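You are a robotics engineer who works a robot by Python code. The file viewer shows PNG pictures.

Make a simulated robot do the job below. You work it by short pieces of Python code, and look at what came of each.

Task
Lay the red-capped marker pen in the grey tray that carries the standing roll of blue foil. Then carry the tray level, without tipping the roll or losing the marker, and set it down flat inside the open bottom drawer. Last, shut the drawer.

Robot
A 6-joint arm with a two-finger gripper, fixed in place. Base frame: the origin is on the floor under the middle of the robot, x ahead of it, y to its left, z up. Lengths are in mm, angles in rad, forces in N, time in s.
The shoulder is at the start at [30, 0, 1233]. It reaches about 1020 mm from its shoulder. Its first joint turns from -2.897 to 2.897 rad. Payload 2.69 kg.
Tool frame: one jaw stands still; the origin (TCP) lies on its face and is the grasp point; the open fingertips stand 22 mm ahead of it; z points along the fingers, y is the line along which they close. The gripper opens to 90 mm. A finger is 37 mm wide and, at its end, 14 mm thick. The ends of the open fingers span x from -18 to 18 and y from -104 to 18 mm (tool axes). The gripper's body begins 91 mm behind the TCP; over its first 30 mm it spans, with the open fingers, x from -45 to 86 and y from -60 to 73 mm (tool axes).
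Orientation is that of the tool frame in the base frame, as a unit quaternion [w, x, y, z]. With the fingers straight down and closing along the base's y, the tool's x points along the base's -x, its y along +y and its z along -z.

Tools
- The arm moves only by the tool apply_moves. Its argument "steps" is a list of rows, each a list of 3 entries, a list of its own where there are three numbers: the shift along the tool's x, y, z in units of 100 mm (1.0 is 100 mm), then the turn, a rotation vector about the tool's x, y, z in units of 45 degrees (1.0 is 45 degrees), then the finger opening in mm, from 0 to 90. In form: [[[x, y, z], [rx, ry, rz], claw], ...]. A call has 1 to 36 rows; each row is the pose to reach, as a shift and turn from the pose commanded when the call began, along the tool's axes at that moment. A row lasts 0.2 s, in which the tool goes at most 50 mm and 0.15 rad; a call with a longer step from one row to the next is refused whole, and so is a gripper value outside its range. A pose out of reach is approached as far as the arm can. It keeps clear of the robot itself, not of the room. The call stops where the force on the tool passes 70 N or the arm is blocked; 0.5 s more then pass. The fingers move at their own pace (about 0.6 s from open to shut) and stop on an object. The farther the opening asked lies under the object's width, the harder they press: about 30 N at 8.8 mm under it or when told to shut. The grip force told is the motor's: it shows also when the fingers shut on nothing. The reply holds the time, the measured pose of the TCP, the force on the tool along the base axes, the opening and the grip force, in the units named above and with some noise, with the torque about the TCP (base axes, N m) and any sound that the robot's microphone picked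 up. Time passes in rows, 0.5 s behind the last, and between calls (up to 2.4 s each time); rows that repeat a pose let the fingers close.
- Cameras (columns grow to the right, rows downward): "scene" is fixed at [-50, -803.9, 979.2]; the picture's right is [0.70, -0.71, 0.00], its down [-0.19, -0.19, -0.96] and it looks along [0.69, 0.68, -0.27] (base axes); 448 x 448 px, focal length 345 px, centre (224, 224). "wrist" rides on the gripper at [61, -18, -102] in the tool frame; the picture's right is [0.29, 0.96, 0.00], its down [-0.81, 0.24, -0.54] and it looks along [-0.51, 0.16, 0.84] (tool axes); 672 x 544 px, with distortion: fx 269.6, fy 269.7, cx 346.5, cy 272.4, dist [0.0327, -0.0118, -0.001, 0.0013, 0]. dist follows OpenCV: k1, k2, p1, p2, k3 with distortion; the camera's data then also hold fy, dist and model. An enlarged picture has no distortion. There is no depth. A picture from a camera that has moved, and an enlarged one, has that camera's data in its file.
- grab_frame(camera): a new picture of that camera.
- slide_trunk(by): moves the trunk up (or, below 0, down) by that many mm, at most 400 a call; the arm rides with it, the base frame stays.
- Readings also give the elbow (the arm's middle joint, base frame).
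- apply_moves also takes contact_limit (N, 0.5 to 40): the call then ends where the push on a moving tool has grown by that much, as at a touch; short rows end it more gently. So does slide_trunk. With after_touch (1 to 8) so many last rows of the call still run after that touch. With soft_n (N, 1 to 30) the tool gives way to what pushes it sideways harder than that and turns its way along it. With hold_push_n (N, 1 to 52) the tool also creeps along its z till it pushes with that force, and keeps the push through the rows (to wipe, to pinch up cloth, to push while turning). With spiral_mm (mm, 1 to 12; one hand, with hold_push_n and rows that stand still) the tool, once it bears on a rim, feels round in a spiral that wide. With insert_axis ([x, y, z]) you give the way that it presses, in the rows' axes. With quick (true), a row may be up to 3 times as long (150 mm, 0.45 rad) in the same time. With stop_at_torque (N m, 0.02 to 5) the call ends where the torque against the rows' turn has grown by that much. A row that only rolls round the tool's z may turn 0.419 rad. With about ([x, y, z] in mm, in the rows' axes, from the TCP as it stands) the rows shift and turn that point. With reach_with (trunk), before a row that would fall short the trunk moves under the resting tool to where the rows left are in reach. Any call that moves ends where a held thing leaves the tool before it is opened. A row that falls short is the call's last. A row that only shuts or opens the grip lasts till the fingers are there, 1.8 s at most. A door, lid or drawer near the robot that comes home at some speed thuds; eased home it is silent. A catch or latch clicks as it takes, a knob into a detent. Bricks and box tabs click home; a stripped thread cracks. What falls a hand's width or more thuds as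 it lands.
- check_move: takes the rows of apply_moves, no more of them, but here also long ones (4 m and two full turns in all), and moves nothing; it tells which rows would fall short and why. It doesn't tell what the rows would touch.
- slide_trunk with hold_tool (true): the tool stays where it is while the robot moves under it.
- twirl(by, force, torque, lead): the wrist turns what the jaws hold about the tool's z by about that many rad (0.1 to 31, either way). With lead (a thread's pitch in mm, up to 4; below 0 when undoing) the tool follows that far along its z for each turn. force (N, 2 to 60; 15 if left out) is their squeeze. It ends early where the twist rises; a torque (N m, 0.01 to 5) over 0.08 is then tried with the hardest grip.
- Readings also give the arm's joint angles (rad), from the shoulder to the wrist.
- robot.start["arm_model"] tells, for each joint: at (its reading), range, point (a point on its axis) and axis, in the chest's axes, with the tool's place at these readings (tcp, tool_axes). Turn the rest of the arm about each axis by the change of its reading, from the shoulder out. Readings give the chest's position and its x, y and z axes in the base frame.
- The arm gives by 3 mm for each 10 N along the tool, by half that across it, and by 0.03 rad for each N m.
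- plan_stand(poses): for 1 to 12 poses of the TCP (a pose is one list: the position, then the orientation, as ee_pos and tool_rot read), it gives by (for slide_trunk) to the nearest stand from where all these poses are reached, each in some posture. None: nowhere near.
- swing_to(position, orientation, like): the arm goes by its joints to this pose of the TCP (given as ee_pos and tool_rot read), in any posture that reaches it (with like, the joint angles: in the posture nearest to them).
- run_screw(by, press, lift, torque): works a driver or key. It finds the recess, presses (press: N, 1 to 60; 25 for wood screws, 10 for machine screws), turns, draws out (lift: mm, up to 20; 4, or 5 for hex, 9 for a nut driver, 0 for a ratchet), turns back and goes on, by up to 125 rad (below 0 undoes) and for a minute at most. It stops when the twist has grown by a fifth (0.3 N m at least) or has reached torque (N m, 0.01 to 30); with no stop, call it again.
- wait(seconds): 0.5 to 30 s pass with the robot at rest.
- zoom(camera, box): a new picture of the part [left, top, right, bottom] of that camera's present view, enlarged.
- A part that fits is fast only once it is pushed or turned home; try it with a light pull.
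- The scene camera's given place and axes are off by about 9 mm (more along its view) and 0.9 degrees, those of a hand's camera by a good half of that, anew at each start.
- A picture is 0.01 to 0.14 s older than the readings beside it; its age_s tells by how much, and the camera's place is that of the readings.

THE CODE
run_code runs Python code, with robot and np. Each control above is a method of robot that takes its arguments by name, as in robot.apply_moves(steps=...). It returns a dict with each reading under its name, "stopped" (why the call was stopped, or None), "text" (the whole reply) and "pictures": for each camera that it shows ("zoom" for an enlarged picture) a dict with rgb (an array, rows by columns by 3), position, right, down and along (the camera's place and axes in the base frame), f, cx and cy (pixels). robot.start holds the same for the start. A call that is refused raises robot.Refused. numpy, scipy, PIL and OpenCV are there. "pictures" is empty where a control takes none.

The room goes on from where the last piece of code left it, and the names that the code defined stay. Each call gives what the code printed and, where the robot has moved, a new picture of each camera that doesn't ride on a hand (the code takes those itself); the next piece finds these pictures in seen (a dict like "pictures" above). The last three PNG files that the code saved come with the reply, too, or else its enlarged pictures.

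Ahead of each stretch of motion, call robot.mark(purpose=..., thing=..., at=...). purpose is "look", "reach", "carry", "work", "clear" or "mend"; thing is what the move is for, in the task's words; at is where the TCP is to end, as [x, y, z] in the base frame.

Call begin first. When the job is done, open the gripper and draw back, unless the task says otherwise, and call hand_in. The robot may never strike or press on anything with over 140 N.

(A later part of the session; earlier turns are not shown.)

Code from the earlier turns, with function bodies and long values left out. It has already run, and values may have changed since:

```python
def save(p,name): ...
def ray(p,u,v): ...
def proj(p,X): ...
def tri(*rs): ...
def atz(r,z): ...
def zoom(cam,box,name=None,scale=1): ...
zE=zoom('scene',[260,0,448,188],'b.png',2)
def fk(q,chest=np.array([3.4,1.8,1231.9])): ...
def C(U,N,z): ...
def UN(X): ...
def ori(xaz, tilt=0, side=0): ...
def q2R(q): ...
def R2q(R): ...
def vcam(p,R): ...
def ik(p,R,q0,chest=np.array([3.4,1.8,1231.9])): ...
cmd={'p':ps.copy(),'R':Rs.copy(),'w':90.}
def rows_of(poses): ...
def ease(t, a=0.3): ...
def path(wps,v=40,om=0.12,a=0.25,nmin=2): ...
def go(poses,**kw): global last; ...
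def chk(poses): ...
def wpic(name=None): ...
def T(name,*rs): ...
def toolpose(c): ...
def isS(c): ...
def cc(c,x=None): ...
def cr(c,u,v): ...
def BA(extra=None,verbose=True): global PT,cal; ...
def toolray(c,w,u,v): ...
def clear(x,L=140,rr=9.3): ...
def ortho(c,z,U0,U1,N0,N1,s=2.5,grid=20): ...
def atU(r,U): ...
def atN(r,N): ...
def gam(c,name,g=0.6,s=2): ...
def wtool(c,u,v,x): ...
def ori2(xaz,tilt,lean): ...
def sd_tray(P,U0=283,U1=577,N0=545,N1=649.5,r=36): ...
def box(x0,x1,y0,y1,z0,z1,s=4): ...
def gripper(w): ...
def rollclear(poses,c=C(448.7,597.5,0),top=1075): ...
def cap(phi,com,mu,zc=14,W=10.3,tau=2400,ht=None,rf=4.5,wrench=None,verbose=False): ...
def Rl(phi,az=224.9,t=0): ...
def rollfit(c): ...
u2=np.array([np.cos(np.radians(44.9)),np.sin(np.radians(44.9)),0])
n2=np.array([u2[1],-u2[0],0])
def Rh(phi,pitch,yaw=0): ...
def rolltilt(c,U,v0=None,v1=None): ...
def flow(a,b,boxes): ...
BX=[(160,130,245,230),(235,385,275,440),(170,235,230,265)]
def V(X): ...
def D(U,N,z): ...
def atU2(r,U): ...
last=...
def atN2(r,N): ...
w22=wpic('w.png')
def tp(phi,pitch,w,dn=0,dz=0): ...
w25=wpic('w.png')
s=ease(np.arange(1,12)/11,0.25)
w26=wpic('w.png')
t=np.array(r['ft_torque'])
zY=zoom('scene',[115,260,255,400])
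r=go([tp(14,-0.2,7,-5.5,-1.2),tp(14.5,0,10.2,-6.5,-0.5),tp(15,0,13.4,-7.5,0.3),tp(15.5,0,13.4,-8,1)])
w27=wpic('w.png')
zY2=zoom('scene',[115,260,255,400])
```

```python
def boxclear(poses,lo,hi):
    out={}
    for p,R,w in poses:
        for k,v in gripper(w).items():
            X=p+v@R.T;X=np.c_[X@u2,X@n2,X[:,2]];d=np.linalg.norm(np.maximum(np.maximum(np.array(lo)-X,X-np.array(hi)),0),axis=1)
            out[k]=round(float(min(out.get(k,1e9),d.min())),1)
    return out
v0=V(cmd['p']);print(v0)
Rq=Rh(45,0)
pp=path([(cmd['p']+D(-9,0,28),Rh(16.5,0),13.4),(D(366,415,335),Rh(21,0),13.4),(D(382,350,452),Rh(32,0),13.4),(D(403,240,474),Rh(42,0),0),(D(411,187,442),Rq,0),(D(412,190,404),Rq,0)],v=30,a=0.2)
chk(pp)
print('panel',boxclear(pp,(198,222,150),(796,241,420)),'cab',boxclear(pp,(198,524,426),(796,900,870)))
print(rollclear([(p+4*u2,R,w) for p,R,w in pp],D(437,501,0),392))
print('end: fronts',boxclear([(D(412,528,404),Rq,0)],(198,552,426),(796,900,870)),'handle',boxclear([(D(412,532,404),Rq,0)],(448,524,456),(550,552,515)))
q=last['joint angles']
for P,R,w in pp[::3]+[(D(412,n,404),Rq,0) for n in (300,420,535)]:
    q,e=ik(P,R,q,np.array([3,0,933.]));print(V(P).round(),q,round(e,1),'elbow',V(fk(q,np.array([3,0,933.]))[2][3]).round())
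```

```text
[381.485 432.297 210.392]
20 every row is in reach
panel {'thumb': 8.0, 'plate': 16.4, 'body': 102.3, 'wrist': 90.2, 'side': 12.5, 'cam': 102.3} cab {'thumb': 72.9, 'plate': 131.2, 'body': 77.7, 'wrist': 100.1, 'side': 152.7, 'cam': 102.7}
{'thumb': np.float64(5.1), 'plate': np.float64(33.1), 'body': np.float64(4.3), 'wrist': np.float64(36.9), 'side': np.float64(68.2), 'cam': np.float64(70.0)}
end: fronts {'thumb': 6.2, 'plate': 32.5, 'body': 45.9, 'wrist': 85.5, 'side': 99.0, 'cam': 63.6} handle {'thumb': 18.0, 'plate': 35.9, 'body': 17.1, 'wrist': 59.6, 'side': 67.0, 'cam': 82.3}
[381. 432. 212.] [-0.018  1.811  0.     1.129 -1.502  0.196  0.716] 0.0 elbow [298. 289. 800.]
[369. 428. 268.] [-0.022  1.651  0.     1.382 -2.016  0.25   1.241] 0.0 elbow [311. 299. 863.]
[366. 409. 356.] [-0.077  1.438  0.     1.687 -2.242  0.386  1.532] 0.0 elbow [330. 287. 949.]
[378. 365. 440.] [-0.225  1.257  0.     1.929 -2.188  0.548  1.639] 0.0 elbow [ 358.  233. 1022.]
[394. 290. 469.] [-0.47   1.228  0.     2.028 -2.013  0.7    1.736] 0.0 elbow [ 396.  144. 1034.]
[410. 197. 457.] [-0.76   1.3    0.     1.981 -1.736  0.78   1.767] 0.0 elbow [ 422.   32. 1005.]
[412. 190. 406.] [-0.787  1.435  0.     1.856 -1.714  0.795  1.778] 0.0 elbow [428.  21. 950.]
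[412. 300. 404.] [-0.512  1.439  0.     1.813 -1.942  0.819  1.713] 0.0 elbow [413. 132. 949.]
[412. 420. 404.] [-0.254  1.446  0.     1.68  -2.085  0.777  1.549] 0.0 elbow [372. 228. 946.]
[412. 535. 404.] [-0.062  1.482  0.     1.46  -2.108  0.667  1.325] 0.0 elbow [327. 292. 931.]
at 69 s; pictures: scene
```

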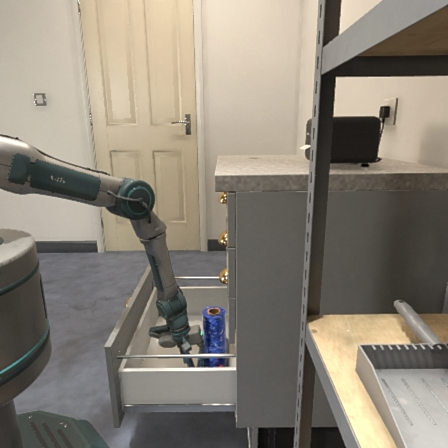

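```python
pp=path([(cmd['p']+D(-9,0,28),Rh(16.5,0),13.4),(D(366,418,335),Rh(21,0),13.4),(D(382,350,455),Rh(32,0),13.4),(D(403,240,478),Rh(42,0),0),(D(411,184,442),Rq,0),(D(412,190,388),Rq,0)],v=28,a=0.24)
pp=[(p,R,(13.4 if w>10 else 0)) for p,R,w in pp]
print('panel',boxclear(pp,(198,222,150),(796,241,420)),len(pp))
robot.mark(purpose='reach',thing='bottom drawer front',at=D(412,190,388).round().tolist())
r=go(pp)
w28=wpic('w.png');print(V(toolpose(w28)[0]))
zY3=zoom('scene',[115,260,255,400]);print(flow(zY2,zY3,[(295,150,340,182)]))
zZ=zoom('scene',[70,240,260,430]);gam(zZ,'a.png',0.8)
```

```text
panel {'thumb': 8.0, 'plate': 16.4, 'body': 91.0, 'wrist': 91.9, 'side': 16.8, 'cam': 91.6} 24
t: 75.0
ee_pos: [427.4, 157.0, 389.8]
tool_rot: [0.147, -0.354, 0.854, -0.351]
contact_force: [-0.1, -0.1, -0.3]
ft_torque: [-0.03, 0.01, 0.01]
width: 0.0
gripper_force: 21.9
joint angles: [-0.782, 1.464, 0.0, 1.831, -1.733, 0.796, 1.794]
elbow: [320.1, 287.4, 938.6]
joints allow a turn about the tool's z of: [1.222, -4.712]
trunk travel left (down, up): [-2.0, 538.0]
chest position: [0.8, 2.4, 933.0]
chest axes: [[1.0, 0.0, -0.0025], [0.0, 1.0, -0.002], [0.0025, 0.002, 1.0]]
stopped None err [1.448 0.765 1.8  ] [0.005 0.001 0.003] UN [410.523 196.953 389.8  ]
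[411.764 190.733 390.362]
[(0.0, -0.0, 1.0)]
at 75 s; pictures: scene, w.png, a.png
```

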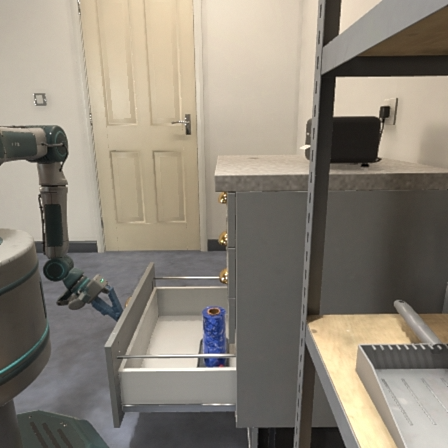

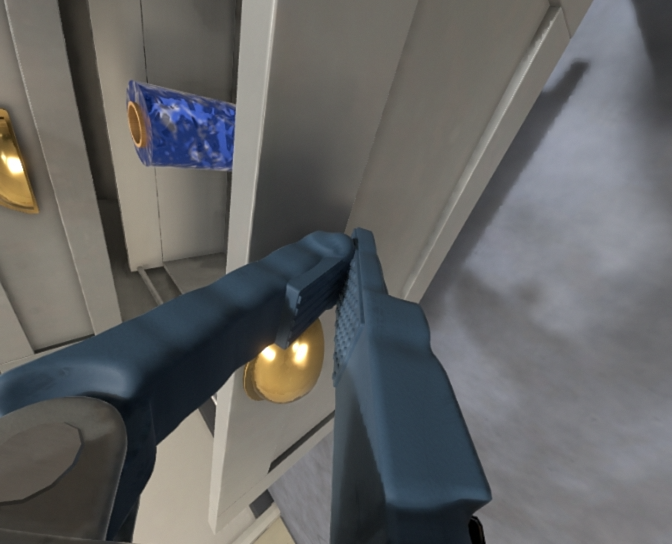

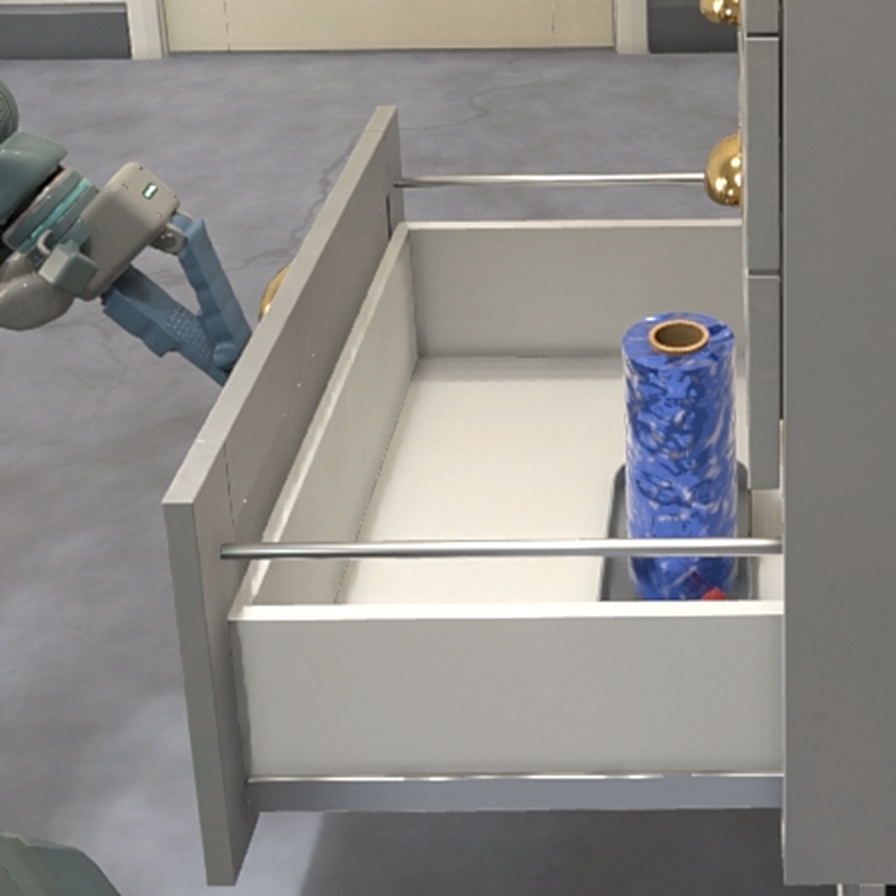

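```python
st=[1.5,3,3,3,3,3.5,4.5,6,8,10,12,14]+[15]*9+[14,12,10,8,6,4,2];print(sum(st),len(st))
c0=cmd['p'].copy();pp=[(c0+d*n2,Rq,0) for d in np.cumsum(st)];chk(pp)
robot.mark(purpose='work',thing='bottom drawer',at=D(412,531,388).round().tolist())
r=go(pp)
w29=wpic('w.png');print(V(toolpose(w29)[0]))
zZ=zoom('scene',[130,240,320,430]);gam(zZ,'a.png',0.8)
z23=zoom('wrist',[90,0,330,200]);gam(z23,'b.png',0.55,1)
```

```text
262.5 28
28 every row is in reach
t: 81.0
ee_pos: [610.9, -28.2, 389.2]
tool_rot: [0.145, -0.354, 0.855, -0.351]
contact_force: [-2.6, 2.8, -1.3]
ft_torque: [0.09, 0.05, -0.03]
width: 0.0
gripper_force: 21.9
joint angles: [-0.192, 1.475, 0.0, 1.609, -2.119, 0.75, 1.506]
elbow: [430.0, 76.6, 930.8]
joints allow a turn about the tool's z of: [1.396, -4.363]
trunk travel left (down, up): [-2.0, 538.0]
chest position: [4.0, 1.2, 933.6]
chest axes: [[1.0, 0.0, -0.0036], [0.0, 1.0, -0.0007], [0.0036, 0.0007, 1.0]]
stopped None err [-0.343  1.505  1.2  ] [0.004 0.005 0.001] UN [405.681 457.621 389.2  ]
[410.952 451.418 389.695]
at 81 s; pictures: scene, w.png, a.png, b.png
```

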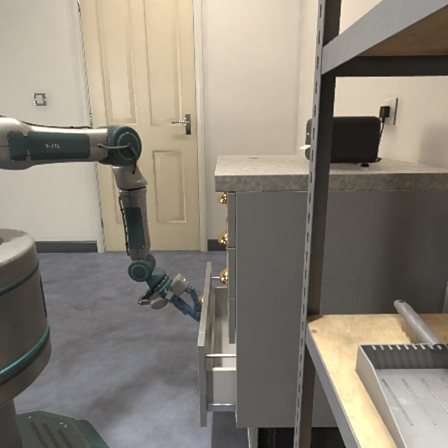

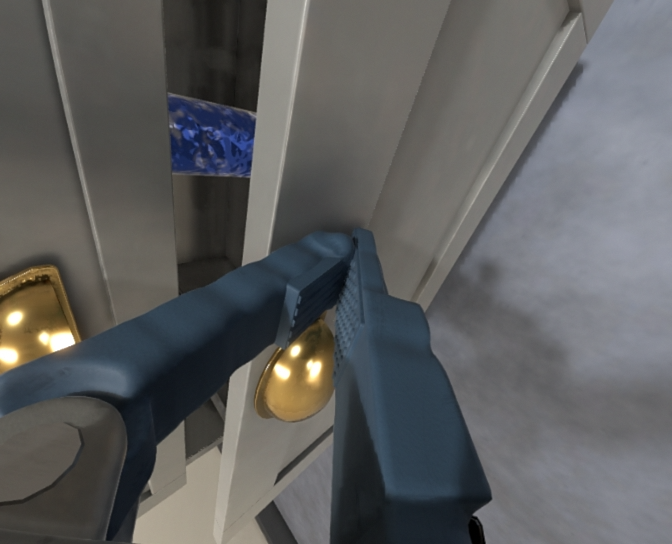

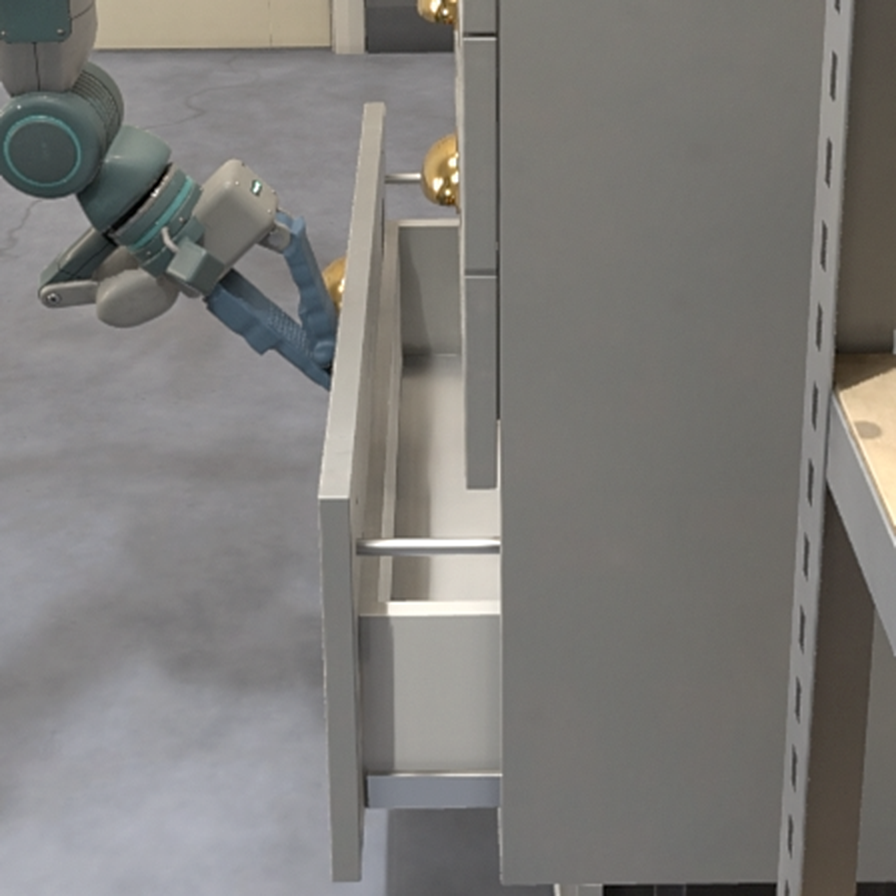

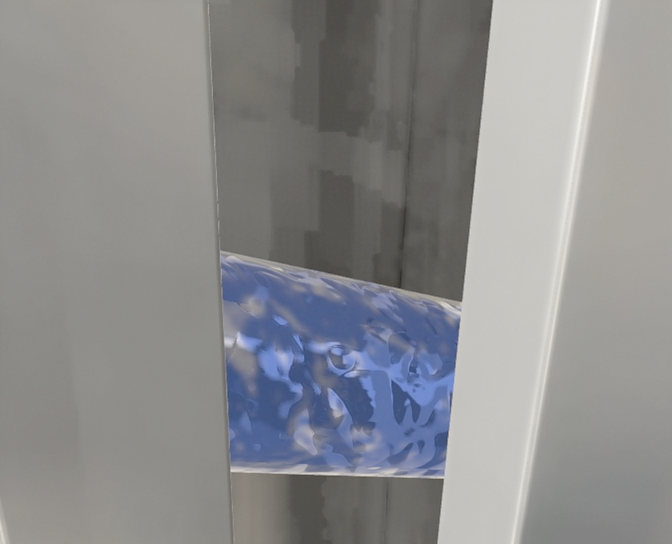

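```python
print(V(atU2(cr(zZ,318/2,498/2),198.4)),V(atU2(cr(zZ,467/2,488/2),198.4)))
st=[2,4]+[5]*12+[4,3.5,3,2.5]+[2]*6;print(sum(st))
c0=cmd['p'].copy();pp=[(c0+d*n2,Rq,0) for d in np.cumsum(st)]
r=go(pp,contact_limit=12)
w30=wpic('w.png');print(V(toolpose(w30)[0]))
zZ=zoom('scene',[130,240,320,430]);gam(zZ,'a.png',0.8)
z24=zoom('scene',[195,305,275,385]);gam(z24,'b.png',0.7)
```

```text
[198.4   470.319 420.978] [198.4   553.879 426.678]
91.0
t: 86.2
ee_pos: [670.2, -86.6, 389.5]
tool_rot: [0.144, -0.355, 0.855, -0.35]
contact_force: [-0.7, 3.0, 1.0]
ft_torque: [-0.02, 0.02, 0.02]
width: 0.0
gripper_force: 21.5
joint angles: [-0.061, 1.503, 0.0, 1.438, -2.11, 0.658, 1.326]
elbow: [440.1, 23.9, 922.7]
joints allow a turn about the tool's z of: [1.571, -4.363]
trunk travel left (down, up): [-2.0, 538.0]
chest position: [4.1, 0.8, 933.6]
chest axes: [[1.0, -0.0002, -0.0037], [0.0002, 1.0, -0.0002], [0.0037, 0.0002, 1.0]]
heard: click
stopped in row 23: the force on the tool changed by as much as was asked; the commanded pose now lies on the row's line, as far along as the tool got
stopped stopped in row 23: the force on the tool changed by as much as was asked; the commanded pose now lies on the row's line, as far along as the tool got err [0. 0. 0.] [0. 0. 0.] UN [405.156 540.848 389.5  ]
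[412.672 534.064 389.556]
at 86 s; pictures: scene, w.png, a.png, b.png
```

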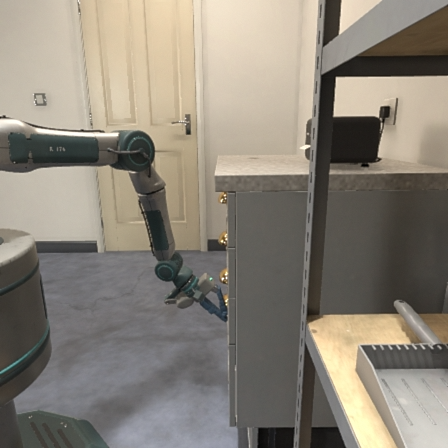

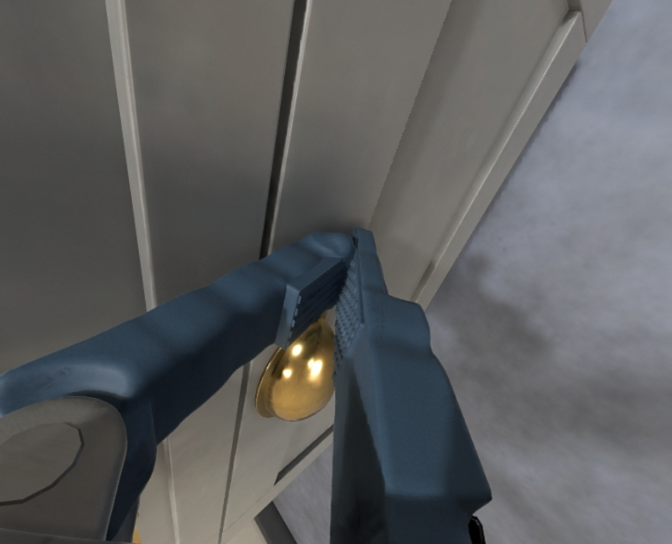

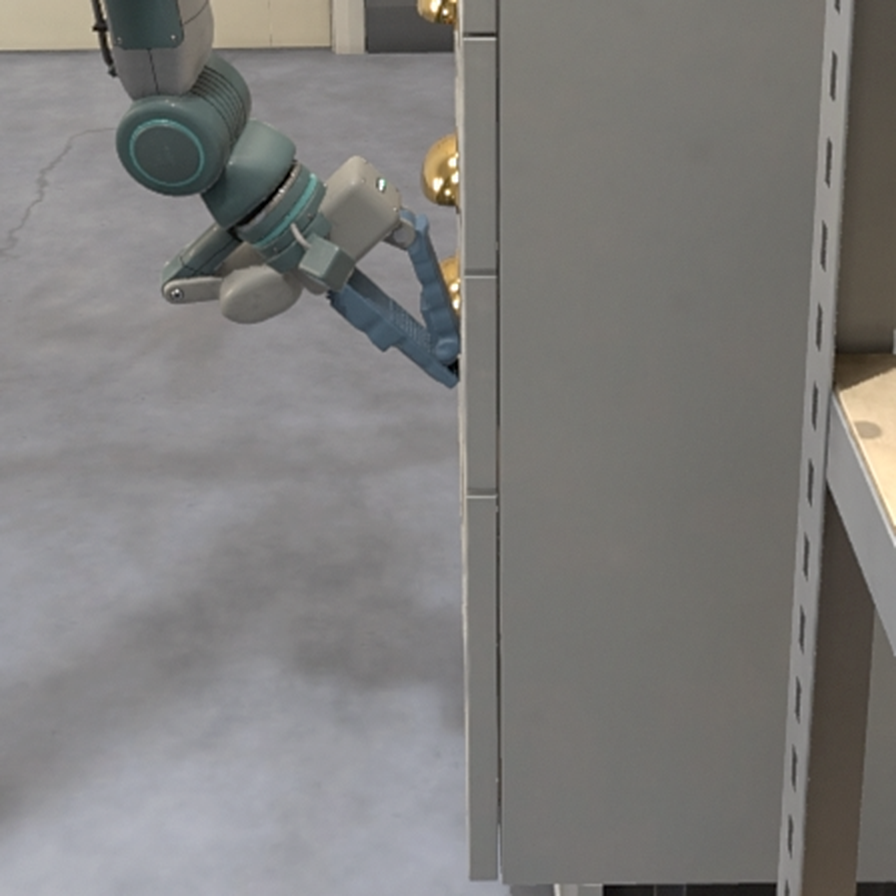

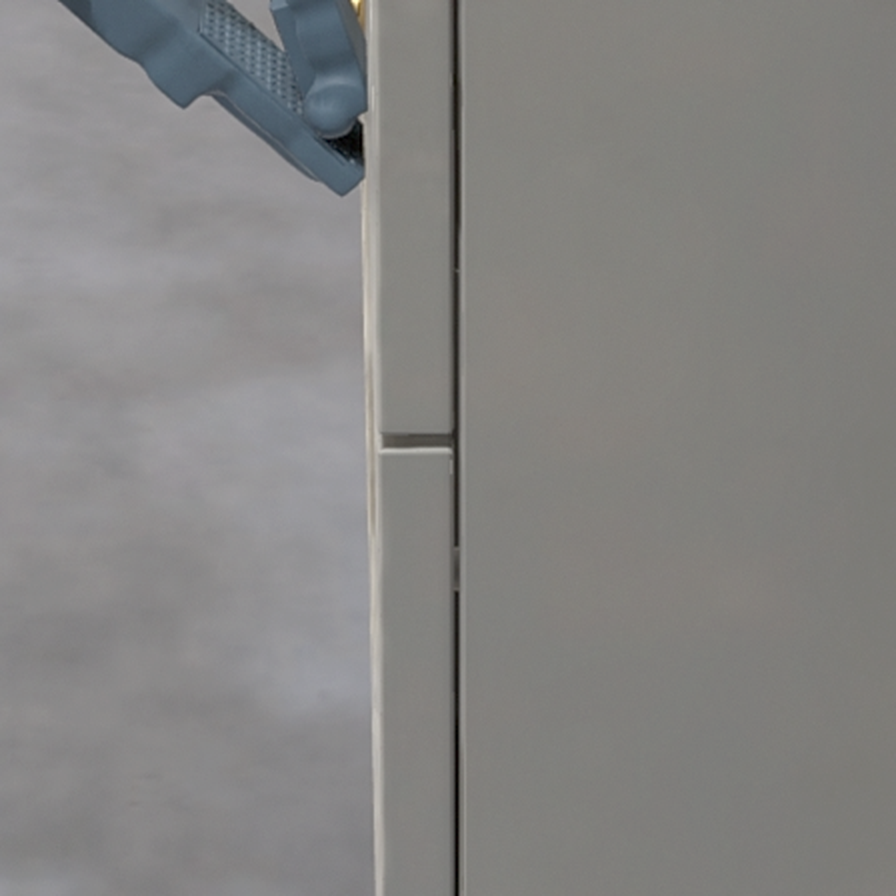

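```python
c0=cmd['p'].copy();E=c0+D(0,-200,60)
pp=path([(E,Rq,0)],v=34,a=0.3)
pp=[(p,R,90 if (c0-p)@n2>95 else 0) for p,R,w in pp]
robot.mark(purpose='clear',thing='bottom drawer',at=E.round().tolist())
r=go(pp)
w31=wpic('w.png')
z25=zoom('scene',[195,305,275,385]);gam(z25,'b.png',0.7)
z26=zoom('scene',[260,0,448,188]);print('printer shift',flow(zE,z26,[(200,265,300,340)]))
```

```text
t: 88.5
ee_pos: [529.3, 56.6, 447.9]
tool_rot: [0.15, -0.352, 0.852, -0.357]
contact_force: [0.5, 0.4, 0.0]
ft_torque: [0.01, -0.01, -0.01]
width: 89.8
gripper_force: 0.0
joint angles: [-0.436, 1.326, 0.0, 1.888, -1.991, 0.824, 1.674]
elbow: [395.6, 169.3, 992.3]
joints allow a turn about the tool's z of: [1.222, -4.538]
trunk travel left (down, up): [-2.0, 538.0]
chest position: [3.6, 1.4, 932.8]
chest axes: [[1.0, 0.0, -0.0032], [0.0, 1.0, -0.0012], [0.0032, 0.0012, 1.0]]
stopped None err [ 0.274  1.532 -1.6  ] [-0.004 -0.01   0.002] UN [409.587 340.001 447.9  ]
printer shift [(0.0, -0.02, 1.0)]
at 88 s; pictures: scene, w.png, b.png
```

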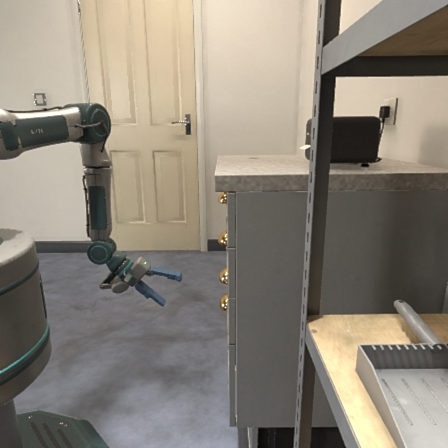

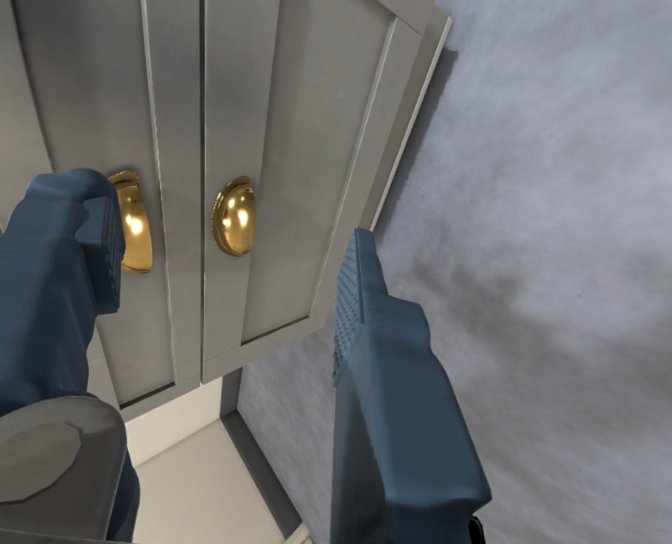

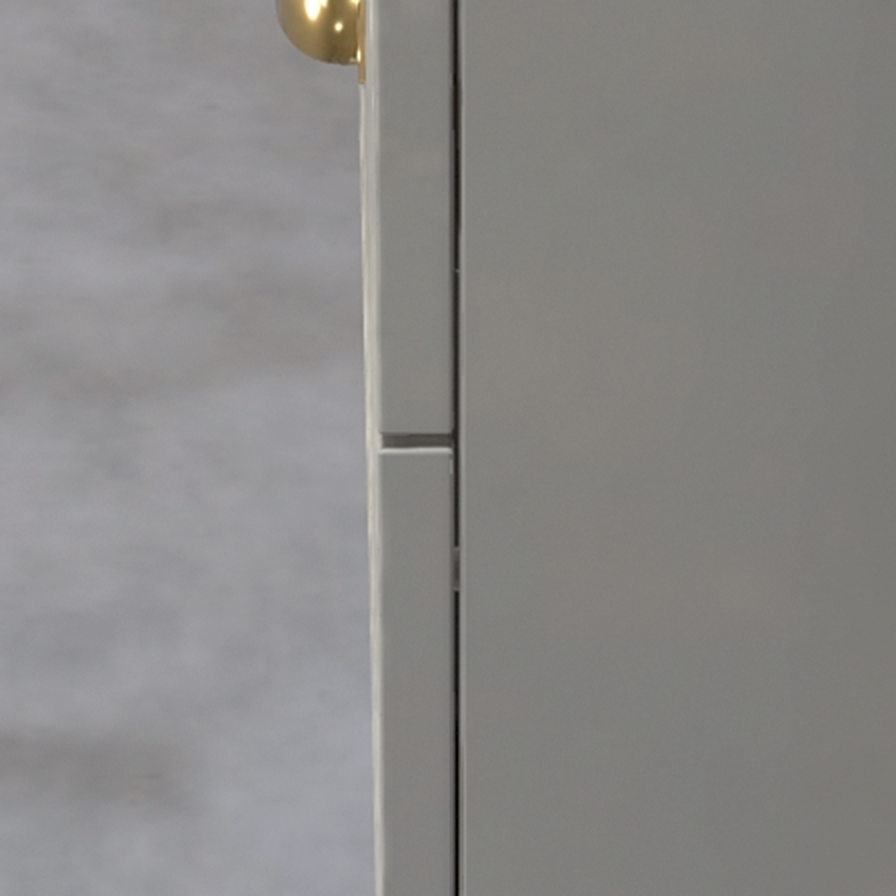

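Request:
hand_in()

```text
Handed in.
```

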